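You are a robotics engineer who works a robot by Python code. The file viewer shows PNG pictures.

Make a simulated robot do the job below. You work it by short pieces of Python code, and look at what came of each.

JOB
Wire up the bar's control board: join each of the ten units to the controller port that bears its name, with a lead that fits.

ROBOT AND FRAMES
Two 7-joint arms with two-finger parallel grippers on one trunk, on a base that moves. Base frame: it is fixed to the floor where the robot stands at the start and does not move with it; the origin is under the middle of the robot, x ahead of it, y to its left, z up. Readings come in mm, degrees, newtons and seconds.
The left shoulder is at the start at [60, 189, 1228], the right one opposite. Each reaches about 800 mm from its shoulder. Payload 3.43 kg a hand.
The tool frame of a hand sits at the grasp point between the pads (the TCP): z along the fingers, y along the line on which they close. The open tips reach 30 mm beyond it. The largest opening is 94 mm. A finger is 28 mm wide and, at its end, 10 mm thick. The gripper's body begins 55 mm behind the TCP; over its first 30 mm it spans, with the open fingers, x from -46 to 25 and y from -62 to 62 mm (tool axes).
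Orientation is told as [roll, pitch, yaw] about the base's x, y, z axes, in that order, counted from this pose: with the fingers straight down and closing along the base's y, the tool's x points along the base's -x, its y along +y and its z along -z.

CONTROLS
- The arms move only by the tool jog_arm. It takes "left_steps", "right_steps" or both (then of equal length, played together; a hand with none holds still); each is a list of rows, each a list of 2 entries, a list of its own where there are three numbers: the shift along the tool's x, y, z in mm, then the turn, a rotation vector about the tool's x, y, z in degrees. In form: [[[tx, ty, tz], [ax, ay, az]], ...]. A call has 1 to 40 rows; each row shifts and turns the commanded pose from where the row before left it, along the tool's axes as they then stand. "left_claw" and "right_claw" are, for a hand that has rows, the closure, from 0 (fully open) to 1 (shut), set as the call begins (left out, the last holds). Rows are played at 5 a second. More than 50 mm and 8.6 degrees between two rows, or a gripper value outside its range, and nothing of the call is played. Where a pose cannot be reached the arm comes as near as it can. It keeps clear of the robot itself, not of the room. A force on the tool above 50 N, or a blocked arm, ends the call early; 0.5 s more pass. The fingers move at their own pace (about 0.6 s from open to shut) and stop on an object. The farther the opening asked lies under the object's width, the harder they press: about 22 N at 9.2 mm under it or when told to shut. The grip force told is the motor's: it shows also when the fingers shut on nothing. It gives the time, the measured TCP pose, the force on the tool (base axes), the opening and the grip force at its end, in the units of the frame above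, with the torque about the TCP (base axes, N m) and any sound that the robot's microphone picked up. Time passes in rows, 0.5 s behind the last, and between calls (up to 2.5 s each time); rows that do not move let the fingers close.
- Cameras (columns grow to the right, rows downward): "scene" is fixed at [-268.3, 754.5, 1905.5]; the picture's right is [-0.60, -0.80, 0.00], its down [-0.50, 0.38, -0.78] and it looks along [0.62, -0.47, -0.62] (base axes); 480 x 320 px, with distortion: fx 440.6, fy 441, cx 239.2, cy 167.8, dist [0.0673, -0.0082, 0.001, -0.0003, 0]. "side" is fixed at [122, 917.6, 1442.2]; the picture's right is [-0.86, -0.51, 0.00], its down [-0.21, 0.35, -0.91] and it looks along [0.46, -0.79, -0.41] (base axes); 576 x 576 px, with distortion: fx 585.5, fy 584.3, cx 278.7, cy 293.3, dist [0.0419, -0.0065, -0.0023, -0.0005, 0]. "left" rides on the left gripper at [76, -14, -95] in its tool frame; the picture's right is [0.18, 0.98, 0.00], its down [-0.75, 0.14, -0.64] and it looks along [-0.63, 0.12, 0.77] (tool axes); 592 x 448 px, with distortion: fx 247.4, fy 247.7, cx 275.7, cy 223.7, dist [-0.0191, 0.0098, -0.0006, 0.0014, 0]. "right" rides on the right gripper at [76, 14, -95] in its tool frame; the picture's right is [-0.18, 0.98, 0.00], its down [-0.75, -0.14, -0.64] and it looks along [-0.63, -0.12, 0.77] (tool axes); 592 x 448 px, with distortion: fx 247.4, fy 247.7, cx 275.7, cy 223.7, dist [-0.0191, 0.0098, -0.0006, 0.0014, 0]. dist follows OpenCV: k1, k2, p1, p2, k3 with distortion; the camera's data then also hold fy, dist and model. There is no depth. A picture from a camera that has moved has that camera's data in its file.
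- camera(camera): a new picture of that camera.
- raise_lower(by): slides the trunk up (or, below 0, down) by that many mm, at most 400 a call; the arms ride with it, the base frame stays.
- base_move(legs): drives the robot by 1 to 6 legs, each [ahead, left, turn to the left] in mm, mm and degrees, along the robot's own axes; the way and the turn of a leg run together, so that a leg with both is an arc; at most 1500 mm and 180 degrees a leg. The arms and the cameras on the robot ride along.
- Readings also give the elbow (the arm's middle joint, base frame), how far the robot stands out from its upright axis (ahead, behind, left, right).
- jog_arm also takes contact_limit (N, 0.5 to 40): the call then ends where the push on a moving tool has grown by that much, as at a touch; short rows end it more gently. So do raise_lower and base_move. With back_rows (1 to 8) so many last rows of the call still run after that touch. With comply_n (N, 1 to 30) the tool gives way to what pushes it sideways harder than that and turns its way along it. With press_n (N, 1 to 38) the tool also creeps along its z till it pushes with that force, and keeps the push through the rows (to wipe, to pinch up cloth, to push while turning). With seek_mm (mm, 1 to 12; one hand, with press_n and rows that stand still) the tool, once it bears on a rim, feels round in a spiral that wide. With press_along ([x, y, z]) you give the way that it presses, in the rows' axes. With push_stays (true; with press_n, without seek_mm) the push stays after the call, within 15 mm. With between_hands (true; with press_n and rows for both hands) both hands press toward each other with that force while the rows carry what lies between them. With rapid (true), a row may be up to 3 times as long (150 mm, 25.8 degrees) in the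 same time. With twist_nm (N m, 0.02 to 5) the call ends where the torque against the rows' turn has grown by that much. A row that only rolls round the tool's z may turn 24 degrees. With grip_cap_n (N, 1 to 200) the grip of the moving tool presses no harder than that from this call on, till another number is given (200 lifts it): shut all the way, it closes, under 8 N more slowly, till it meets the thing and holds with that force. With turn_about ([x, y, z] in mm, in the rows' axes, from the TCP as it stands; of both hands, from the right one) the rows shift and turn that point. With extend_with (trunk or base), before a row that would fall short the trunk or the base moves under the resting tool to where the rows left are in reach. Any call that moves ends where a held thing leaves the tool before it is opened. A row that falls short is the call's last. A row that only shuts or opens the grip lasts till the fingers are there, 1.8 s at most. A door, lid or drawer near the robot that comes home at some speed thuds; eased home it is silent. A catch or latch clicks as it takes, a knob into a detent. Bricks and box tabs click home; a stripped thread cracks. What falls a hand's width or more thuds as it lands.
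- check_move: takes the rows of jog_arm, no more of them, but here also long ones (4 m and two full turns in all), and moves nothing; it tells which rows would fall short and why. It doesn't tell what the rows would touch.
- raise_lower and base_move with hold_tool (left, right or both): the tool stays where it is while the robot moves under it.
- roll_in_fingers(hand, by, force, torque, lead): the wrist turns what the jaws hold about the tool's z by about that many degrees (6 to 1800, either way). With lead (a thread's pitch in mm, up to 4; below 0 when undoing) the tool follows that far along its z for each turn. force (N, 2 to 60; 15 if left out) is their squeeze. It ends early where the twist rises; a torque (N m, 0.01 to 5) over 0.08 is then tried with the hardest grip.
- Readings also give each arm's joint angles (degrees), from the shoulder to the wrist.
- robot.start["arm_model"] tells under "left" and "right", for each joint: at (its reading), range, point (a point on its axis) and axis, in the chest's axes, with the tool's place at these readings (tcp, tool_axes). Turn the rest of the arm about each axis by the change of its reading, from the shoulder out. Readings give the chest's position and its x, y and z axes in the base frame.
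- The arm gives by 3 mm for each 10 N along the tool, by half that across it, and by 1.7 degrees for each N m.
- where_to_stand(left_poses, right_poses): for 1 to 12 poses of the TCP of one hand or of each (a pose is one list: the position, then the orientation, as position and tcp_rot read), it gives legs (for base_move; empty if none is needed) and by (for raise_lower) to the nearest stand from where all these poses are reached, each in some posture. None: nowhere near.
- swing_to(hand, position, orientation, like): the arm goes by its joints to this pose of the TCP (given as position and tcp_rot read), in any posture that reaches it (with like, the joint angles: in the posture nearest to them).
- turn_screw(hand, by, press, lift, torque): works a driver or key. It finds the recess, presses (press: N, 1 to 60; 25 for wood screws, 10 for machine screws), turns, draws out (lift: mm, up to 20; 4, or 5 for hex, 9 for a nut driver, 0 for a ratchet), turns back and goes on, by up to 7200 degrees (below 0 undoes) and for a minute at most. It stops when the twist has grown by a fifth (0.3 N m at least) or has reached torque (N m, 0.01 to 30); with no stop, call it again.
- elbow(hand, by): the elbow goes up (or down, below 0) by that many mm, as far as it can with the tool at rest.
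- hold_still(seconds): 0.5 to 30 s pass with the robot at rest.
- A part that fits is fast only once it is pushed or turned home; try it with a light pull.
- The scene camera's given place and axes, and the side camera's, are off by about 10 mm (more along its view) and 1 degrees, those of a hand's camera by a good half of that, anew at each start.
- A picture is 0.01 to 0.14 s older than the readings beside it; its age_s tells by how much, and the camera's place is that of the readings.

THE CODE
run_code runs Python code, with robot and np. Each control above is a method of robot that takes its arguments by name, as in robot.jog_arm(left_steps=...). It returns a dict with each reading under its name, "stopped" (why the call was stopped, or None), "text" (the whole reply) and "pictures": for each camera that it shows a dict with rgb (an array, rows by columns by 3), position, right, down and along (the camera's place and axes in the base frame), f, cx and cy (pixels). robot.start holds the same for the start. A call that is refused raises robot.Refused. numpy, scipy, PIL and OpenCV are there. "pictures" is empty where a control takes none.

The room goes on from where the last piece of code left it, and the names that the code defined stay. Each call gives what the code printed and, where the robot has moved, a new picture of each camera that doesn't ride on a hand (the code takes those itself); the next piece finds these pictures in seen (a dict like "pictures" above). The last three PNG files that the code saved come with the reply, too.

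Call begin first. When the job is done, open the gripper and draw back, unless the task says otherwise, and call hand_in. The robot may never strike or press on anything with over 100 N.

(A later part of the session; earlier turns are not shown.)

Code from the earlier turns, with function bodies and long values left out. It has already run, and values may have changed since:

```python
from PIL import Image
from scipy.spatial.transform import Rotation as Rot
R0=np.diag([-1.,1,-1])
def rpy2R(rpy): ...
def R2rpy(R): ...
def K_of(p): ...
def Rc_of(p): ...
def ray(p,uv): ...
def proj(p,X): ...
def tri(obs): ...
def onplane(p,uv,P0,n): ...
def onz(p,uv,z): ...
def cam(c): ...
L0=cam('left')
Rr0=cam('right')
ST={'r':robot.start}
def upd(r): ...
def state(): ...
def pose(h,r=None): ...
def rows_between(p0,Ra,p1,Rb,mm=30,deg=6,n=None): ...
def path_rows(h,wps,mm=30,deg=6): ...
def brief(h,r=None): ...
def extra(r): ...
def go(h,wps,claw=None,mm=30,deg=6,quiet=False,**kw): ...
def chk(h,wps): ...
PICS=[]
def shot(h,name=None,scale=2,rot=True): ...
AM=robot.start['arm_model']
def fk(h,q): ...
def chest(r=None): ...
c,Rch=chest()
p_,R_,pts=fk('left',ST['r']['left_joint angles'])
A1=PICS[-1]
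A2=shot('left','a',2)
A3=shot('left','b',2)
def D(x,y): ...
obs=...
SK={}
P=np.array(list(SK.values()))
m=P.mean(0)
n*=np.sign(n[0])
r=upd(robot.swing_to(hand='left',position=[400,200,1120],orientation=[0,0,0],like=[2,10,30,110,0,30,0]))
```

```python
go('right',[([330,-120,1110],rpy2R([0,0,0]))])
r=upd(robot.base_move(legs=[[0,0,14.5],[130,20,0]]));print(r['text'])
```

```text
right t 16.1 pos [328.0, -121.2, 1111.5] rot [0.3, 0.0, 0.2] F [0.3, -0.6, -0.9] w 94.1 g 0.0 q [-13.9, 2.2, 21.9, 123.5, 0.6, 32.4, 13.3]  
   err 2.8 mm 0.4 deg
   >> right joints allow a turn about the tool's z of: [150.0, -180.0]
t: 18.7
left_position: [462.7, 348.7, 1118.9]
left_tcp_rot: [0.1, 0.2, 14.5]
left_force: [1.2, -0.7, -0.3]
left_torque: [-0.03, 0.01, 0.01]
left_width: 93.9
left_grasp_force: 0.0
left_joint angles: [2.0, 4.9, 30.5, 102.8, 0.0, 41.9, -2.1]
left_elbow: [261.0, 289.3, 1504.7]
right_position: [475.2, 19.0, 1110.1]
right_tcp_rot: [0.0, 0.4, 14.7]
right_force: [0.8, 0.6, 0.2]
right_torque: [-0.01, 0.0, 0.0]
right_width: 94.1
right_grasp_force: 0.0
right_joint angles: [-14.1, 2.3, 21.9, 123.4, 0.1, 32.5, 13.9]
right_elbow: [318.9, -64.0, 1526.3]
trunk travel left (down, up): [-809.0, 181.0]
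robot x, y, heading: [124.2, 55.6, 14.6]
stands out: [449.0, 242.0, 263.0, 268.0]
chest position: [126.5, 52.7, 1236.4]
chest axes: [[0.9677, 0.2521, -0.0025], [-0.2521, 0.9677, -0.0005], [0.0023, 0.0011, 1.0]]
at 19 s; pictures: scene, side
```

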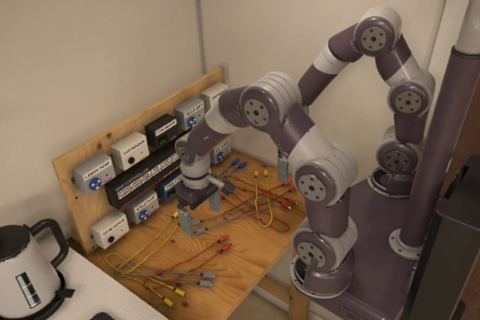

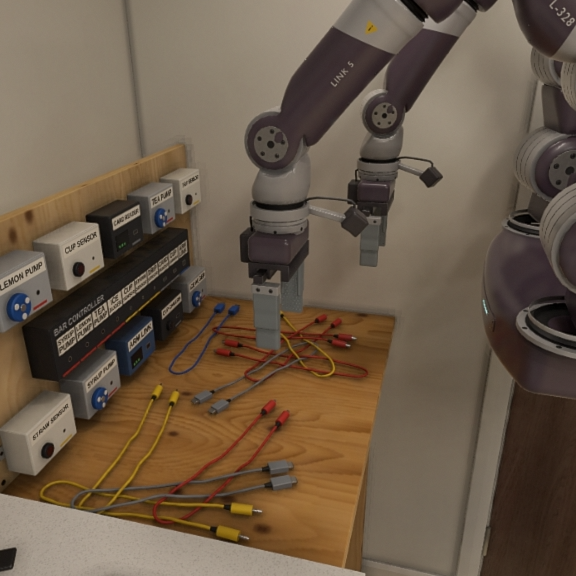

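```python
YAW=14.5
RW=Rot.from_euler('z',YAW,degrees=True).as_matrix()
def pose(h,r=None):
    r=r or ST['r']; return RW.T@np.array(r[h+'_position'],float),RW.T@rpy2R(r[h+'_tcp_rot'])
def force(h,r=None):
    r=r or ST['r']; return RW.T@np.array(r[h+'_force'],float)
def chest(r=None):
    r=r or ST['r'];return RW.T@np.array(r['chest position'],float),RW.T@np.array(r['chest axes'],float).T
def brief(h,r=None):
    r=r or ST['r'];p,R=pose(h,r)
    print(h,'t',r['t'],'p',p.round(1),'rpy',R2rpy(R).round(1),'F',force(h,r).round(1),'w',r[h+'_width'],'g',r[h+'_grasp_force'],'q',np.round(r[h+'_joint angles']).astype(int).tolist(),'cz',r['chest position'][2],('STOP: '+str(r['stopped'])) if r['stopped'] else '')
def extra(r):
    out=[l for l in r['text'].split('\n') if not any(l.startswith(k+':') for k in robot.start.keys()) and 'joints allow' not in l]
    if out: print('   >>',' | '.join(out))
def toW(p):
    p=dict(p)
    for k in ['position','right','down','along']: p[k]=RW.T@np.array(p[k],float)
    return p
# nominal hand-eye, in tool axes
HE={'left':(np.array([76,-14,-95.]),None),'right':(np.array([76,14,-95.]),None)}
for h,p0 in(('left',L0),('right',Rr0)):
    tp=np.array(robot.start[h+'_position']);tR=rpy2R(robot.start[h+'_tcp_rot'])
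    HE[h]=(tR.T@(p0['position']-tp),tR.T@Rc_of(p0));print(h,HE[h])
HE0=dict(HE)
def setcam(p):
    t,Rc=HE[p['name']];p['position']=p['tp']+p['tR']@t;M=p['tR']@Rc
    p['right'],p['down'],p['along']=M[:,0],M[:,1],M[:,2];return p
def save(p,name,scale=2):
    im=Image.fromarray(p['rgb']);im=im.resize((im.width*scale,im.height*scale),Image.LANCZOS)
    if p['name'] in('left','right'): im=im.rotate(180)
    im.save(name+'.png')
def shot(h,name=None,scale=2):
    p=toW(robot.camera(camera=h)['pictures'][h]);p['name']=h
    if h in('left','right'):
        p['tp'],p['tR']=pose(h);p['q']=ST['r'][h+'_joint angles'];p['w']=ST['r'][h+'_width'];p['chest']=chest();setcam(p)
    PICS.append(p);p['id']=len(PICS)-1
    if name: save(p,name,scale)
    return p
def swing(h,p,R,like=None):
    kw={} if like is None else {'like':[float(x) for x in like]}
    r=upd(robot.swing_to(hand=h,position=(RW@np.array(p,float)).tolist(),orientation=R2rpy(RW@R).tolist(),**kw));brief(h);extra(r);return r
def TR(yaw,tilt=0,roll=0):  # fingers lean toward heading yaw by tilt
    return Rot.from_euler('xyz',[roll,-tilt,yaw],degrees=True).as_matrix()@R0
SK={k:RW.T@v for k,v in SK.items()}
print(SK)
CAL={'left':[],'right':[]}
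def view(h,p,R,name=None,**kw):
    go(h,[(p,R)],quiet=True,**kw);state();brief(h);pic=shot(h,name);CAL[h].append(pic);return pic
go('right',[([450,-170,1130],TR(0))])
view('left',[540,200,1050],TR(0),'a');
view('left',[620,220,1030],TR(60),'b');
view('left',[620,130,1030],TR(-70),'c');
```

```text
left (array([ 76.46, -13.  , -94.47]), array([[ 0.18, -0.75, -0.63],
       [ 0.98,  0.14,  0.12],
       [ 0.  , -0.64,  0.77]]))
right (array([ 75.56,  14.4 , -94.07]), array([[-0.19, -0.75, -0.63],
       [ 0.98, -0.14, -0.12],
       [-0.  , -0.64,  0.77]]))
{'c0': array([869.67, 219.87, 984.63]), 'c1': array([870.06, 174.85, 985.42]), 'c2': array([869.96, 129.2 , 985.87]), 'c3': array([870.13,  83.99, 986.59]), 'c4': array([869.1 ,  38.81, 987.96]), 'c5': array([868.82,  -6.09, 988.72]), 'c6': array([869.14, -51.24, 989.52]), 'c7': array([869.43, -96.26, 989.88]), 'c8': array([ 869.25, -140.67,  990.26]), 'c9': array([ 868.3 , -184.73,  991.04]), 'b0': array([868.38, 258.35, 884.74]), 'b1': array([868.63, 125.43, 886.96]), 'b2': array([868.94,  -7.33, 889.12]), 'b3': array([ 870.96, -139.4 ,  890.08]), 'b4': array([ 870.08, -270.11,  893.34]), 't0': array([ 869.02,  261.65, 1108.52]), 't2': array([ 869.38,   -3.87, 1112.94]), 't3': array([ 869.21, -135.46, 1114.07])}
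right t 19.8 p [ 446.3 -169.  1130.1] rpy [ 0.2 -0.1  0.2] F [ 0.1 -0.8  0. ] w 94.1 g 0.0 q [0, -5, 20, 128, 0, 37, 0] cz 1228.7 
   err 3.8 mm 0.3 deg
left t 20.8 p [ 541.9  202.2 1048.6] rpy [ 0.1  0.2 -0. ] F [-0.2  0.8 -0.9] w 93.9 g 0.0 q [-1, 13, 35, 100, 0, 32, 1] cz 1228.1 
   err 3.2 mm 0.2 deg
left t 21.3 p [ 542.5  203.3 1049. ] rpy [ 0.1  0.1 -0. ] F [-1.   0.2 -0.1] w 93.9 g 0.1 q [-1, 13, 35, 100, 0, 32, 1] cz 1228.1 
left t 24.9 p [ 618.8  217.7 1028.6] rpy [-0.2  0.3 59.8] F [0.1 0.2 0.2] w 93.9 g 0.2 q [1, 28, 30, 83, 1, 39, 58] cz 1228.1 
left t 30.2 p [ 619.1  129.6 1031.2] rpy [  0.1   0.1 -69.8] F [1.5 0.2 0.6] w 93.9 g 0.1 q [-11, 30, 29, 82, 0, 40, -59] cz 1228.1
at 30 s; pictures: scene, side, a.png, b.png, c.png
```

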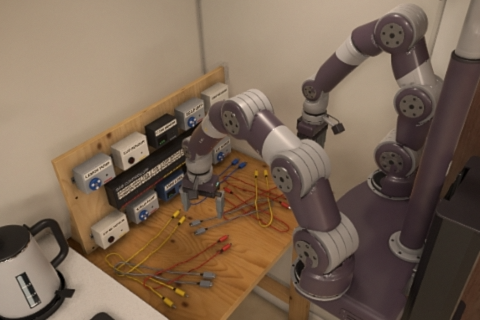

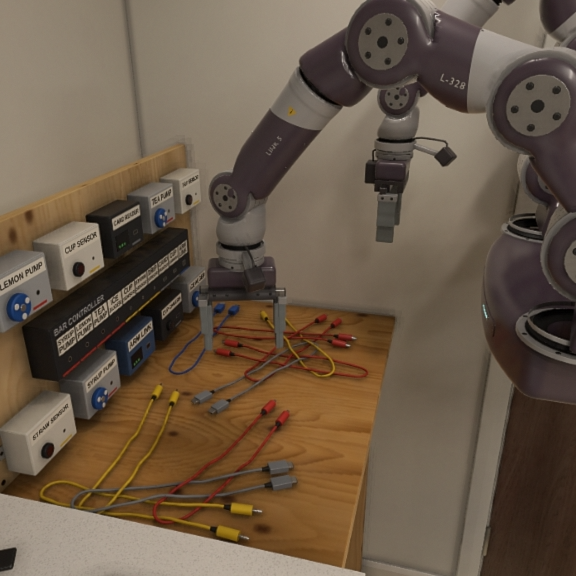

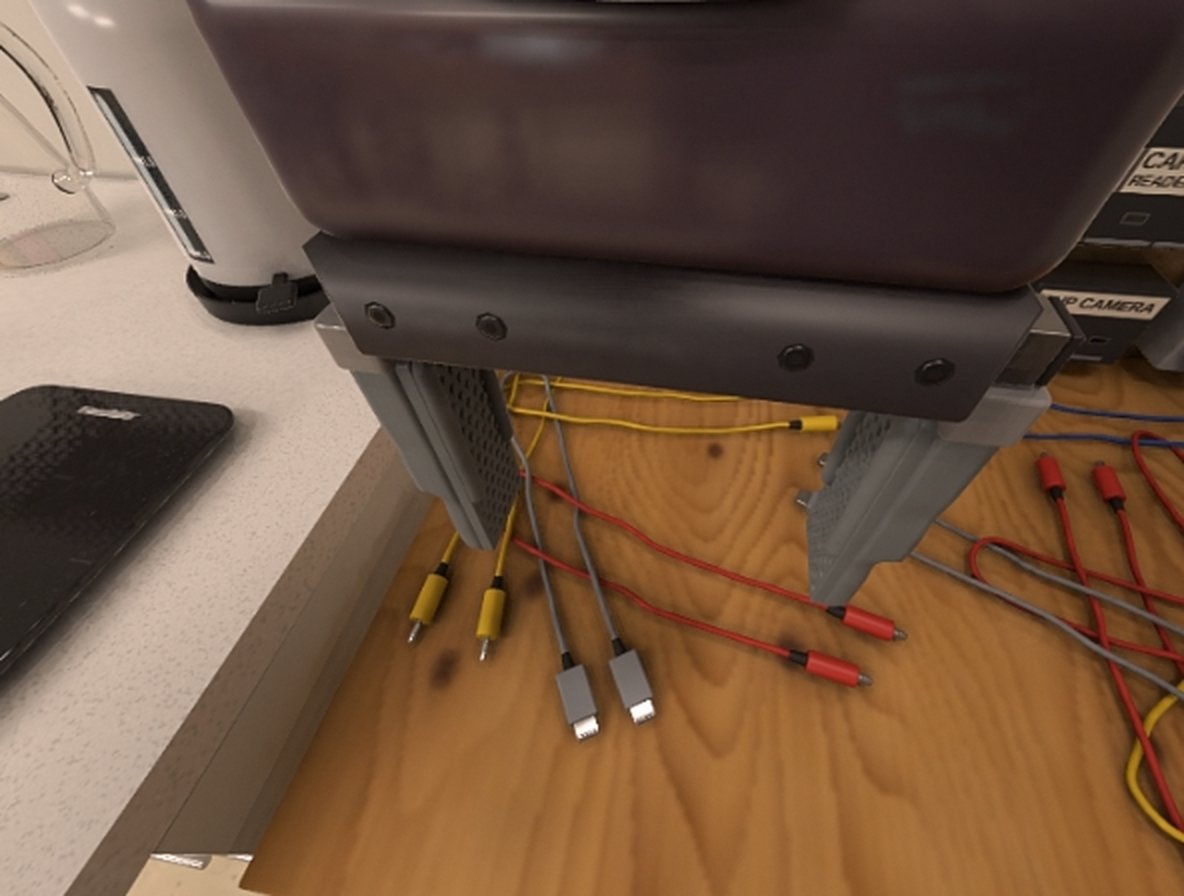

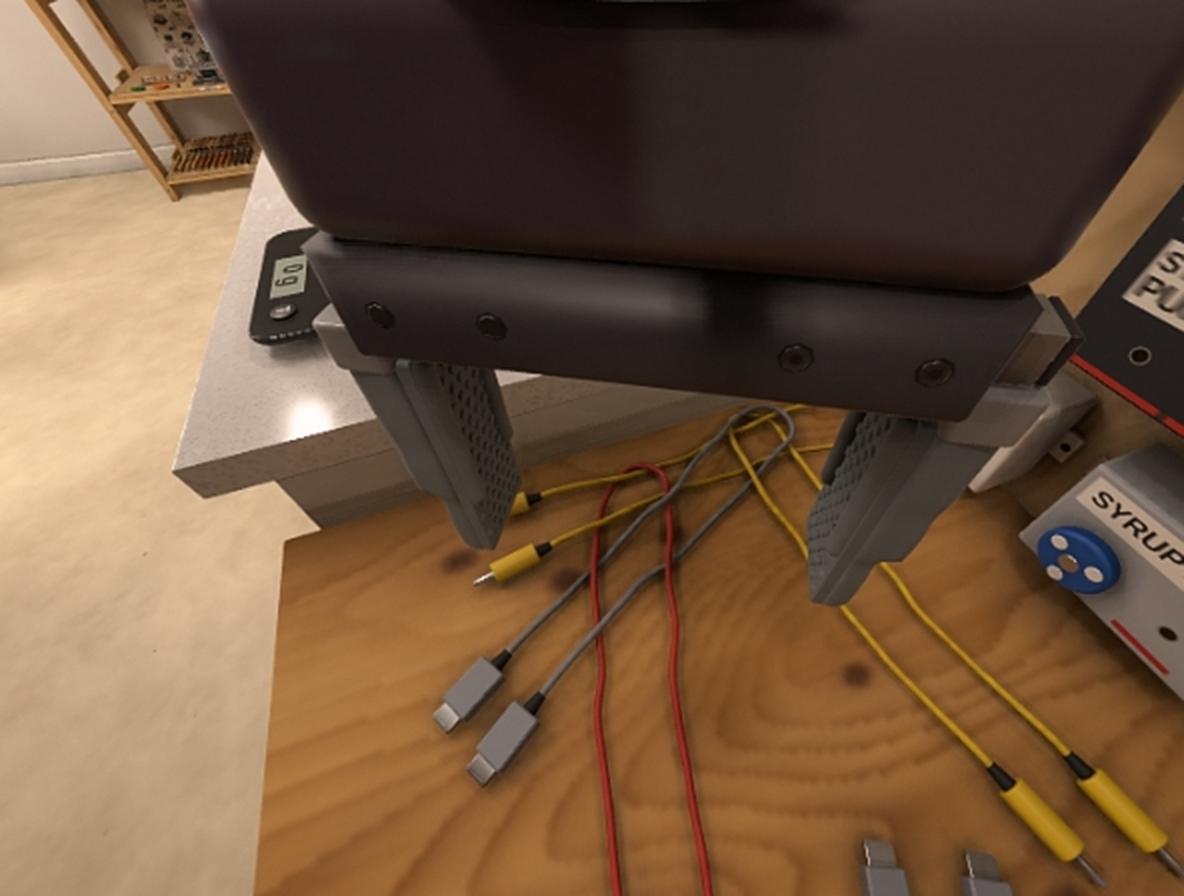

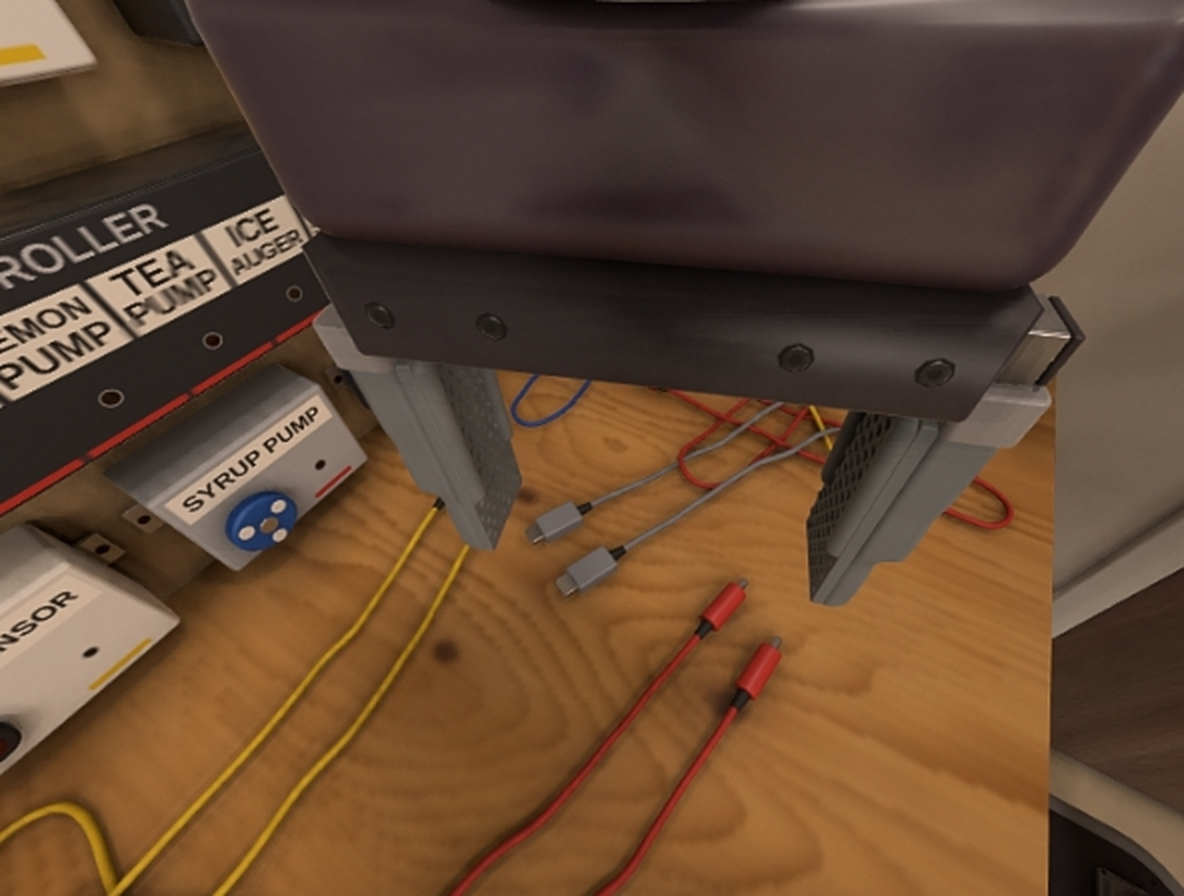

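```python
def shot(h,name=None,scale=2):
    p=toW(robot.camera(camera=h)['pictures'][h]);p['name']=h;p['raw']=(p['position'].copy(),Rc_of(p))
    if h in('left','right'):
        p['tp'],p['tR']=pose(h);p['q']=ST['r'][h+'_joint angles'];p['w']=ST['r'][h+'_width'];p['chest']=chest();setcam(p)
    PICS.append(p);p['id']=len(PICS)-1
    if name: save(p,name,scale)
    return p
def view(h,p,R,name=None,**kw):
    go(h,[(p,R)],quiet=True,**kw);state();brief(h);pic=shot(h,name);CAL[h].append(pic)
    print('   raw he',pic['tR'].T@(pic['raw'][0]-pic['tp']));return pic
view('left',[660,120,1030],TR(-130),'a');
view('left',[680,130,980],TR(-40));
view('left',[700,170,980],TR(10),'b');
view('left',[720,170,1000],TR(0,20),'c');
```

```text
left t 33.4 p [ 659.6  117.9 1029.7] rpy [  -0.2   -0.1 -130.2] F [-0.8  1.1  0. ] w 93.9 g 0.1 q [-11, 38, 24, 71, 0, 47, -119] cz 1228.1 
   raw he [ 78.32 -14.8  -94.49]
left t 37.4 p [679.8 129.8 980.7] rpy [  0.3   0.1 -39.9] F [-0.3  1.  -0.4] w 93.9 g 0.0 q [-9, 47, 23, 65, 0, 44, -30] cz 1228.1 
   raw he [ 76.7  -12.71 -93.73]
left t 40.1 p [700.3 171.5 979.4] rpy [-0.3  0.1 10. ] F [ 0.1 -0.  -0.1] w 93.9 g 0.0 q [-4, 51, 21, 60, 0, 47, 14] cz 1228.1 
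   raw he [ 74.9  -14.25 -96.1 ]
left t 41.8 p [ 721.4  169.5 1001.3] rpy [ -0.1 -20.3   0.1] F [ 0.9 -1.6  0.7] w 93.9 g 0.0 q [-5, 38, 30, 72, -5, 20, 10] cz 1228.1 
   raw he [ 77.22 -13.2  -94.11]
at 42 s; pictures: scene, side, a.png, b.png, c.png
```

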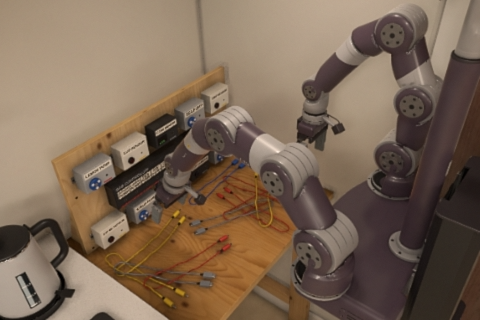

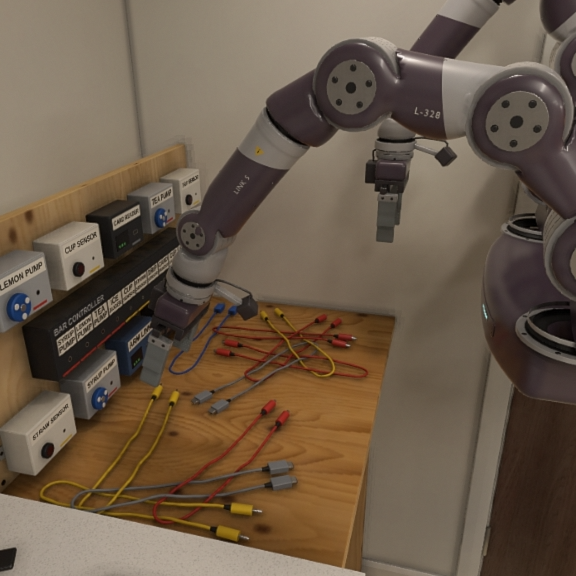

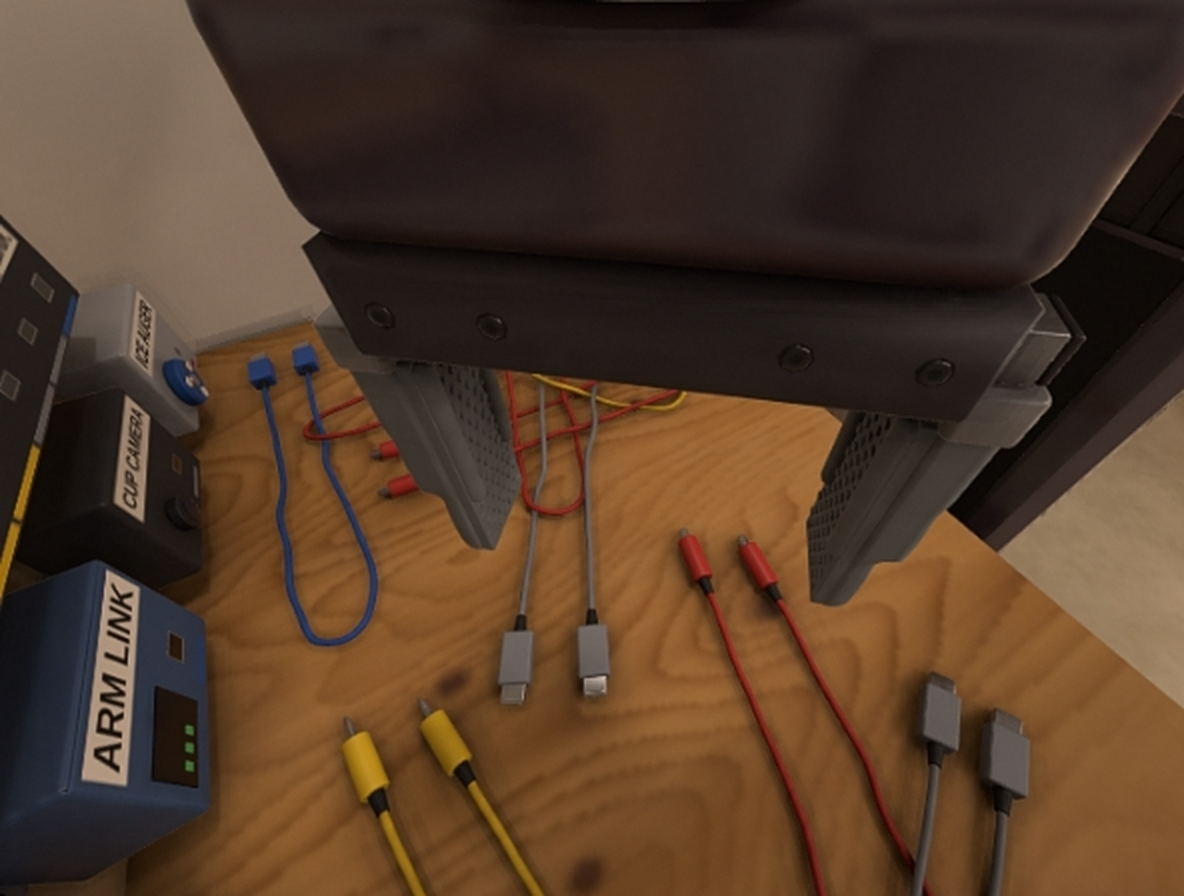

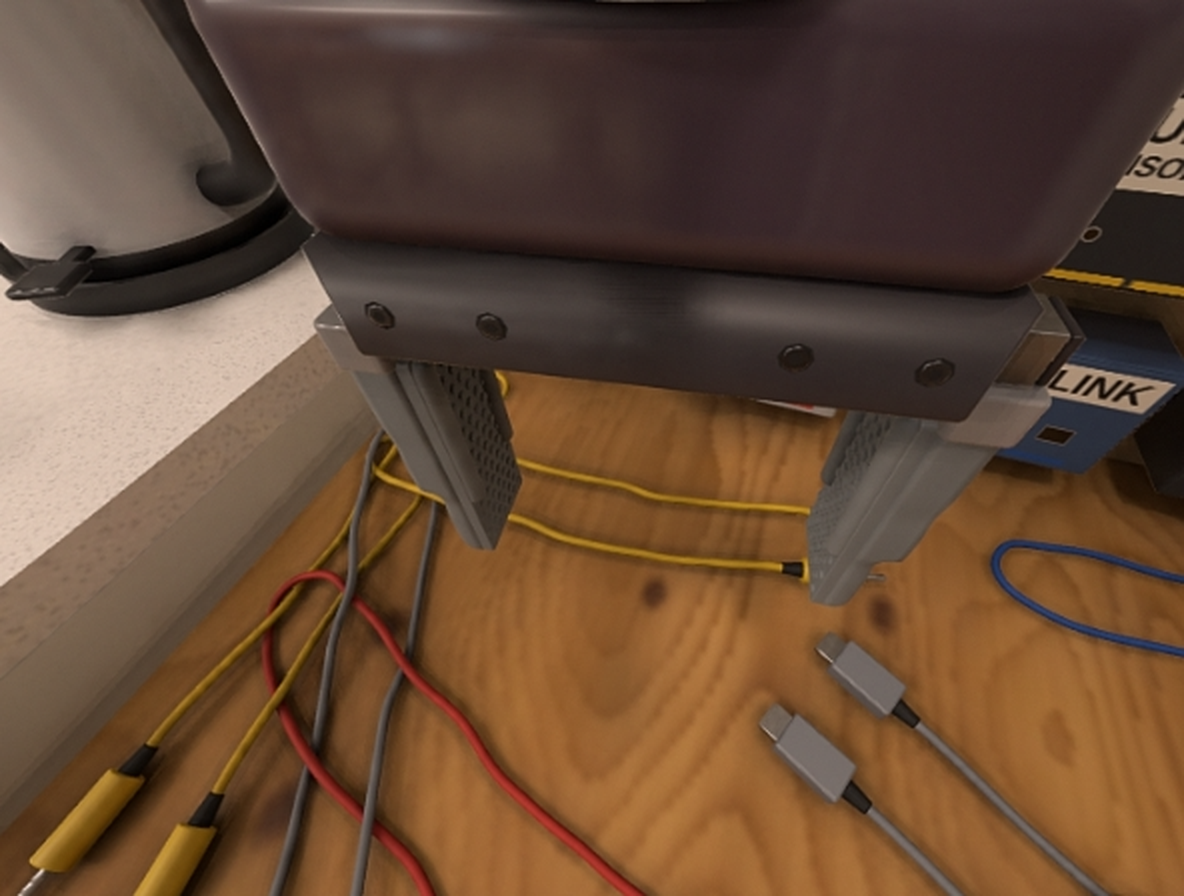

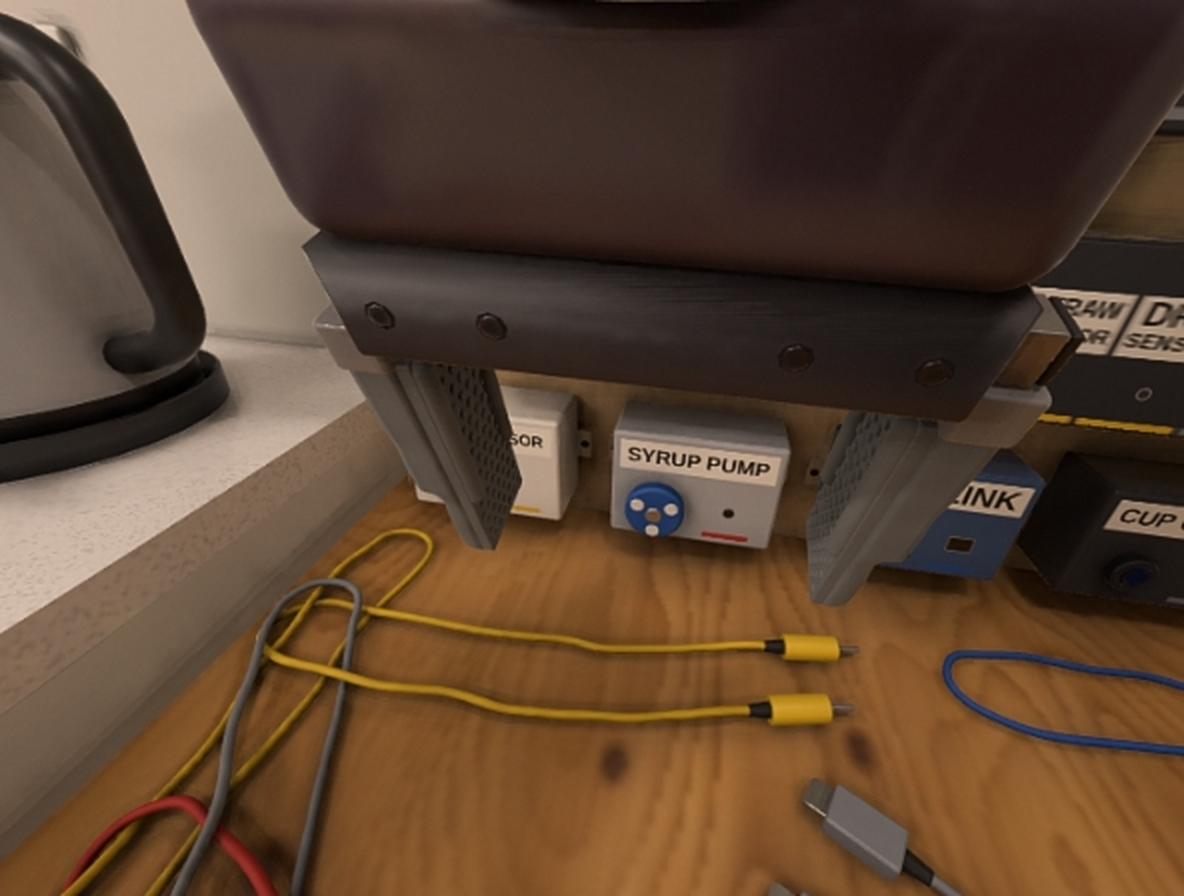

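```python
view('left',[720,170,1100],TR(0,25));
view('left',[770,170,1060],TR(0,45),'a');
view('left',[770,60,1060],TR(-10,45));
view('left',[770,-40,1040],TR(-10,45),'b');
view('left',[760,20,1170],TR(0,50));
view('left',[760,220,1170],TR(0,50),'c');
```

```text
left t 43.6 p [ 719.4  170.9 1099.4] rpy [  0.  -24.9   0.1] F [-0.2 -0.8  0.3] w 93.9 g 0.1 q [-5, 25, 28, 78, -6, 24, 10] cz 1228.1 
   raw he [ 75.29 -14.   -94.59]
left t 45.3 p [ 770.4  170.1 1058.9] rpy [  0.  -44.8  -0.2] F [-0.2 -0.6 -0.1] w 93.9 g 0.0 q [-5, 17, 69, 46, -44, 5, 48] cz 1228.1 
   raw he [ 76.41 -13.82 -96.04]
left t 46.6 p [ 768.8   57.5 1057.4] rpy [  0.1 -45.1  -9.8] F [ 0.7 -0.2  0. ] w 93.9 g 0.0 q [-16, 22, 65, 43, -43, 7, 47] cz 1228.1 
   err 3.8 mm 0.3 deg
left t 47.1 p [ 768.9   55.5 1057.9] rpy [  0.  -45.1  -9.8] F [ 0.9  0.6 -0.5] w 93.9 g 0.0 q [-16, 22, 65, 43, -43, 7, 47] cz 1228.1 
   raw he [ 77.51 -12.63 -95.34]
left t 49.3 p [ 771.2  -40.8 1041. ] rpy [  0.2 -44.9 -10.2] F [ 0.6  0.3 -0.6] w 93.9 g 0.1 q [-27, 34, 62, 27, -44, 17, 55] cz 1229.2 
   raw he [ 77.38 -12.48 -94.81]
left t 51.4 p [ 758.1   24.1 1171. ] rpy [ -0.1 -50.3  -0.1] F [-0.1 -0.1 -0.3] w 93.9 g 0.1 q [-24, 8, 72, 34, -46, 26, 59] cz 1229.2 
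   err 4.6 mm 0.4 deg
left t 51.9 p [ 757.7   23.9 1171.2] rpy [ -0.1 -50.3  -0.1] F [-0.7 -0.3 -0.7] w 93.9 g 0.1 q [-24, 8, 72, 34, -46, 26, 59] cz 1229.2 
   raw he [ 76.73 -12.15 -94.59]
left t 55.0 p [ 761.3  222.2 1170.7] rpy [  0.3 -50.    0. ] F [0.8 0.2 0.6] w 93.9 g 0.0 q [2, 16, 34, 83, -25, -2, 24] cz 1228.8 
   raw he [ 76.94 -13.61 -96.28]
at 55 s; pictures: scene, side, a.png, b.png, c.png
```

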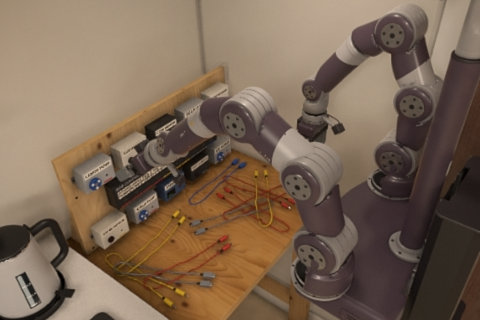

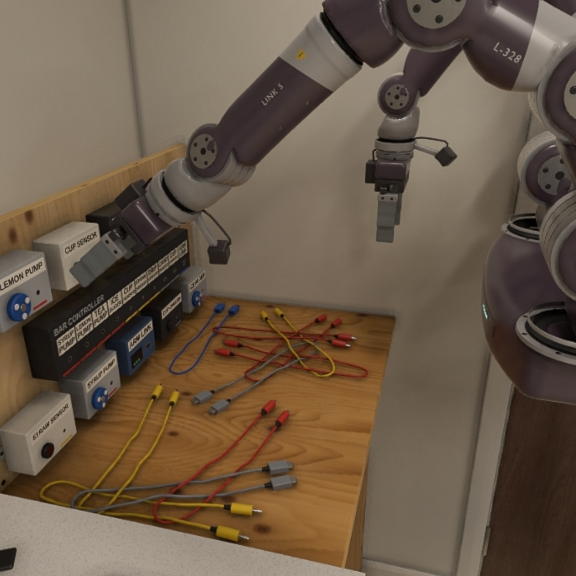

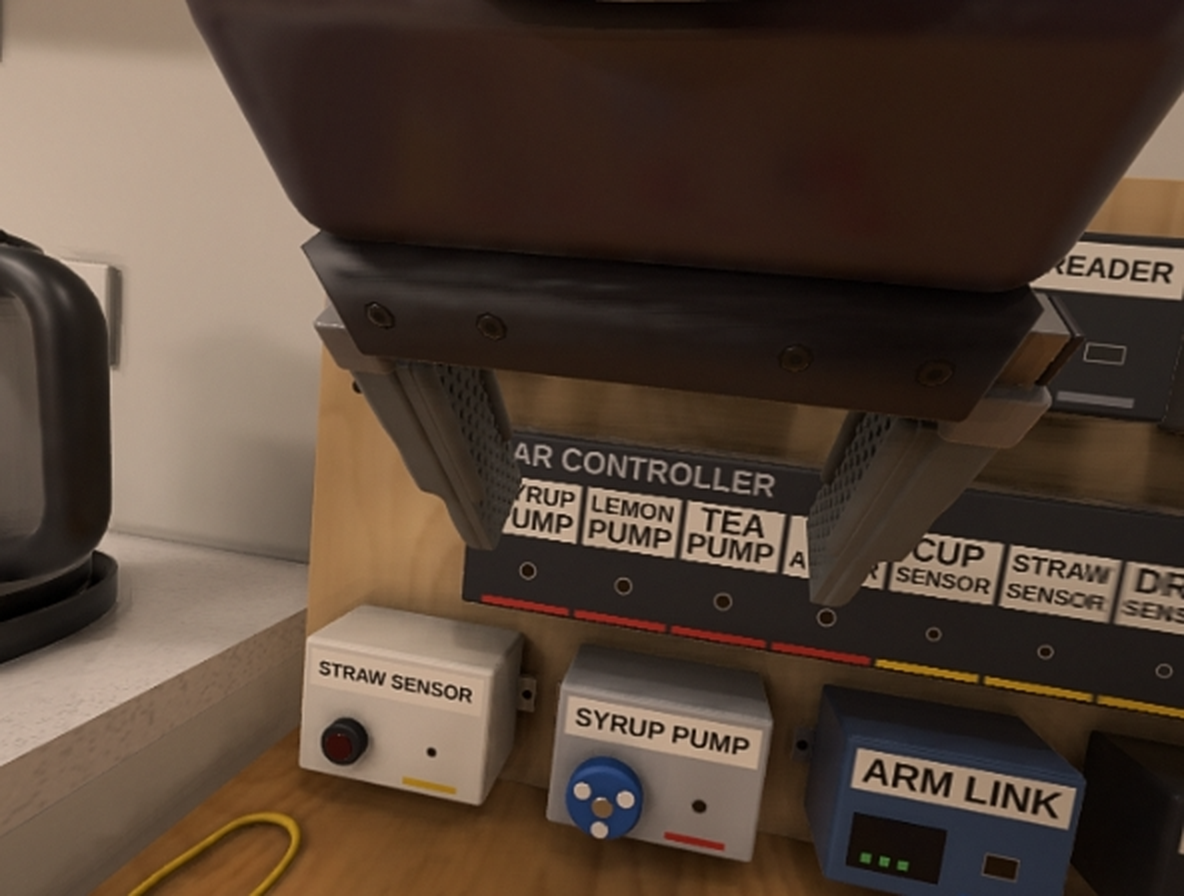

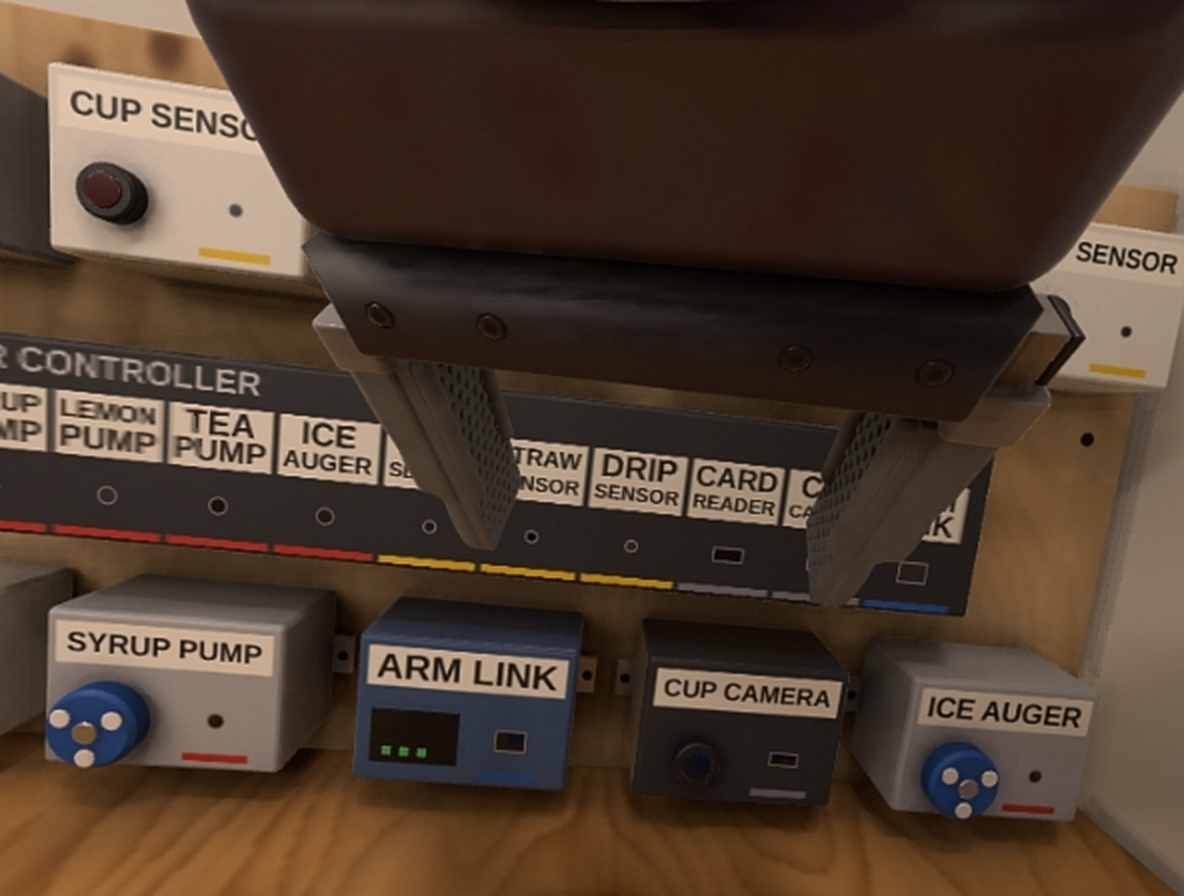

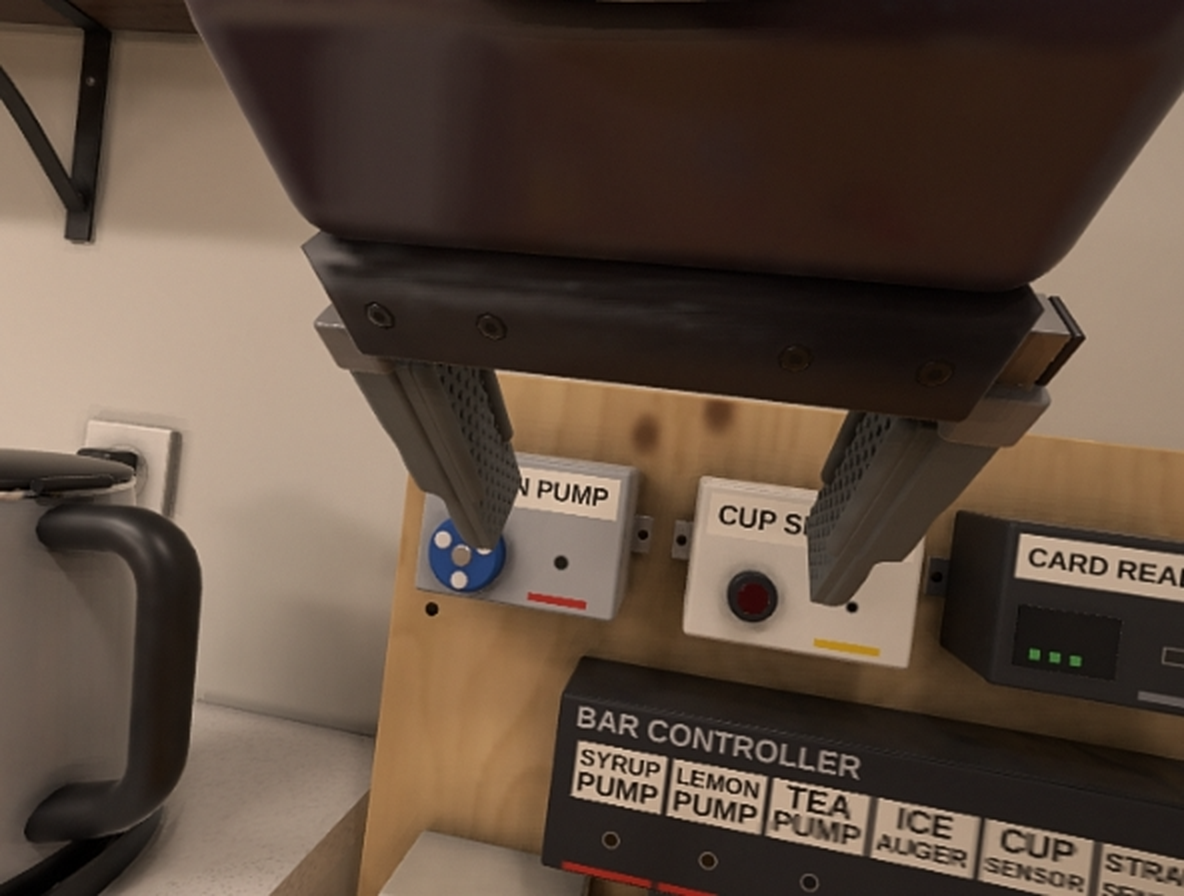

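```python
go('left',[([650,220,1170],TR(0,25)),([470,220,1130],TR(0))])
view('right',[560,-150,1050],TR(0),'a');
view('right',[660,-120,1020],TR(0),'b');
view('right',[640,-40,1030],TR(-70),'c');
```

```text
left t 55.8 p [ 737.8  220.7 1171.4] rpy [  0.3 -44.8   0.3] F [-0.2 -1.2  0.1] w 93.9 g 0.1 q [1, 28, 3, 105, -31, -1, 30] cz 1228.8 
   err 270.9 mm 44.8 deg
   >> left hand out of reach, approached as far as the arm can: row 2 (row 2: the arm can't take that pose from this posture; short by 21.0 mm and 5.0 degrees)
right t 57.2 p [ 558.6 -149.2 1052.6] rpy [ 0.1  0.1 -0.4] F [ 0.5  0.6 -0.2] w 94.1 g 0.0 q [-3, 21, 23, 104, 0, 32, 3] cz 1229.0 
   err 3.0 mm 0.4 deg
right t 57.7 p [ 558.6 -149.2 1052.5] rpy [ 0.1 -0.  -0.5] F [-0.8  0.3 -0.7] w 94.1 g 0.1 q [-3, 21, 23, 104, 0, 32, 3] cz 1228.9 
   raw he [ 75.46  14.96 -93.57]
right t 59.5 p [ 662.  -120.6 1021.8] rpy [ 0.2 -0.1  0.1] F [ 0.2 -0.5 -0.7] w 94.1 g 0.1 q [-6, 42, 16, 80, 0, 43, 6] cz 1228.9 
   raw he [ 77.1   15.91 -94.38]
right t 62.5 p [ 640.   -40.  1026.1] rpy [  0.   -0.2 -69.7] F [-0.3 -1.   0.1] w 94.1 g 0.0 q [-16, 40, 17, 81, 0, 42, 86] cz 1229.0 
   err 3.9 mm 0.4 deg
right t 63.0 p [ 640.   -40.  1026.1] rpy [  0.   -0.2 -69.7] F [-0.4  0.1  0.3] w 94.1 g 0.0 q [-16, 40, 17, 81, 0, 42, 86] cz 1229.0 
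   raw he [ 76.64  13.67 -94.07]
at 63 s; pictures: scene, side, a.png, b.png, c.png
```

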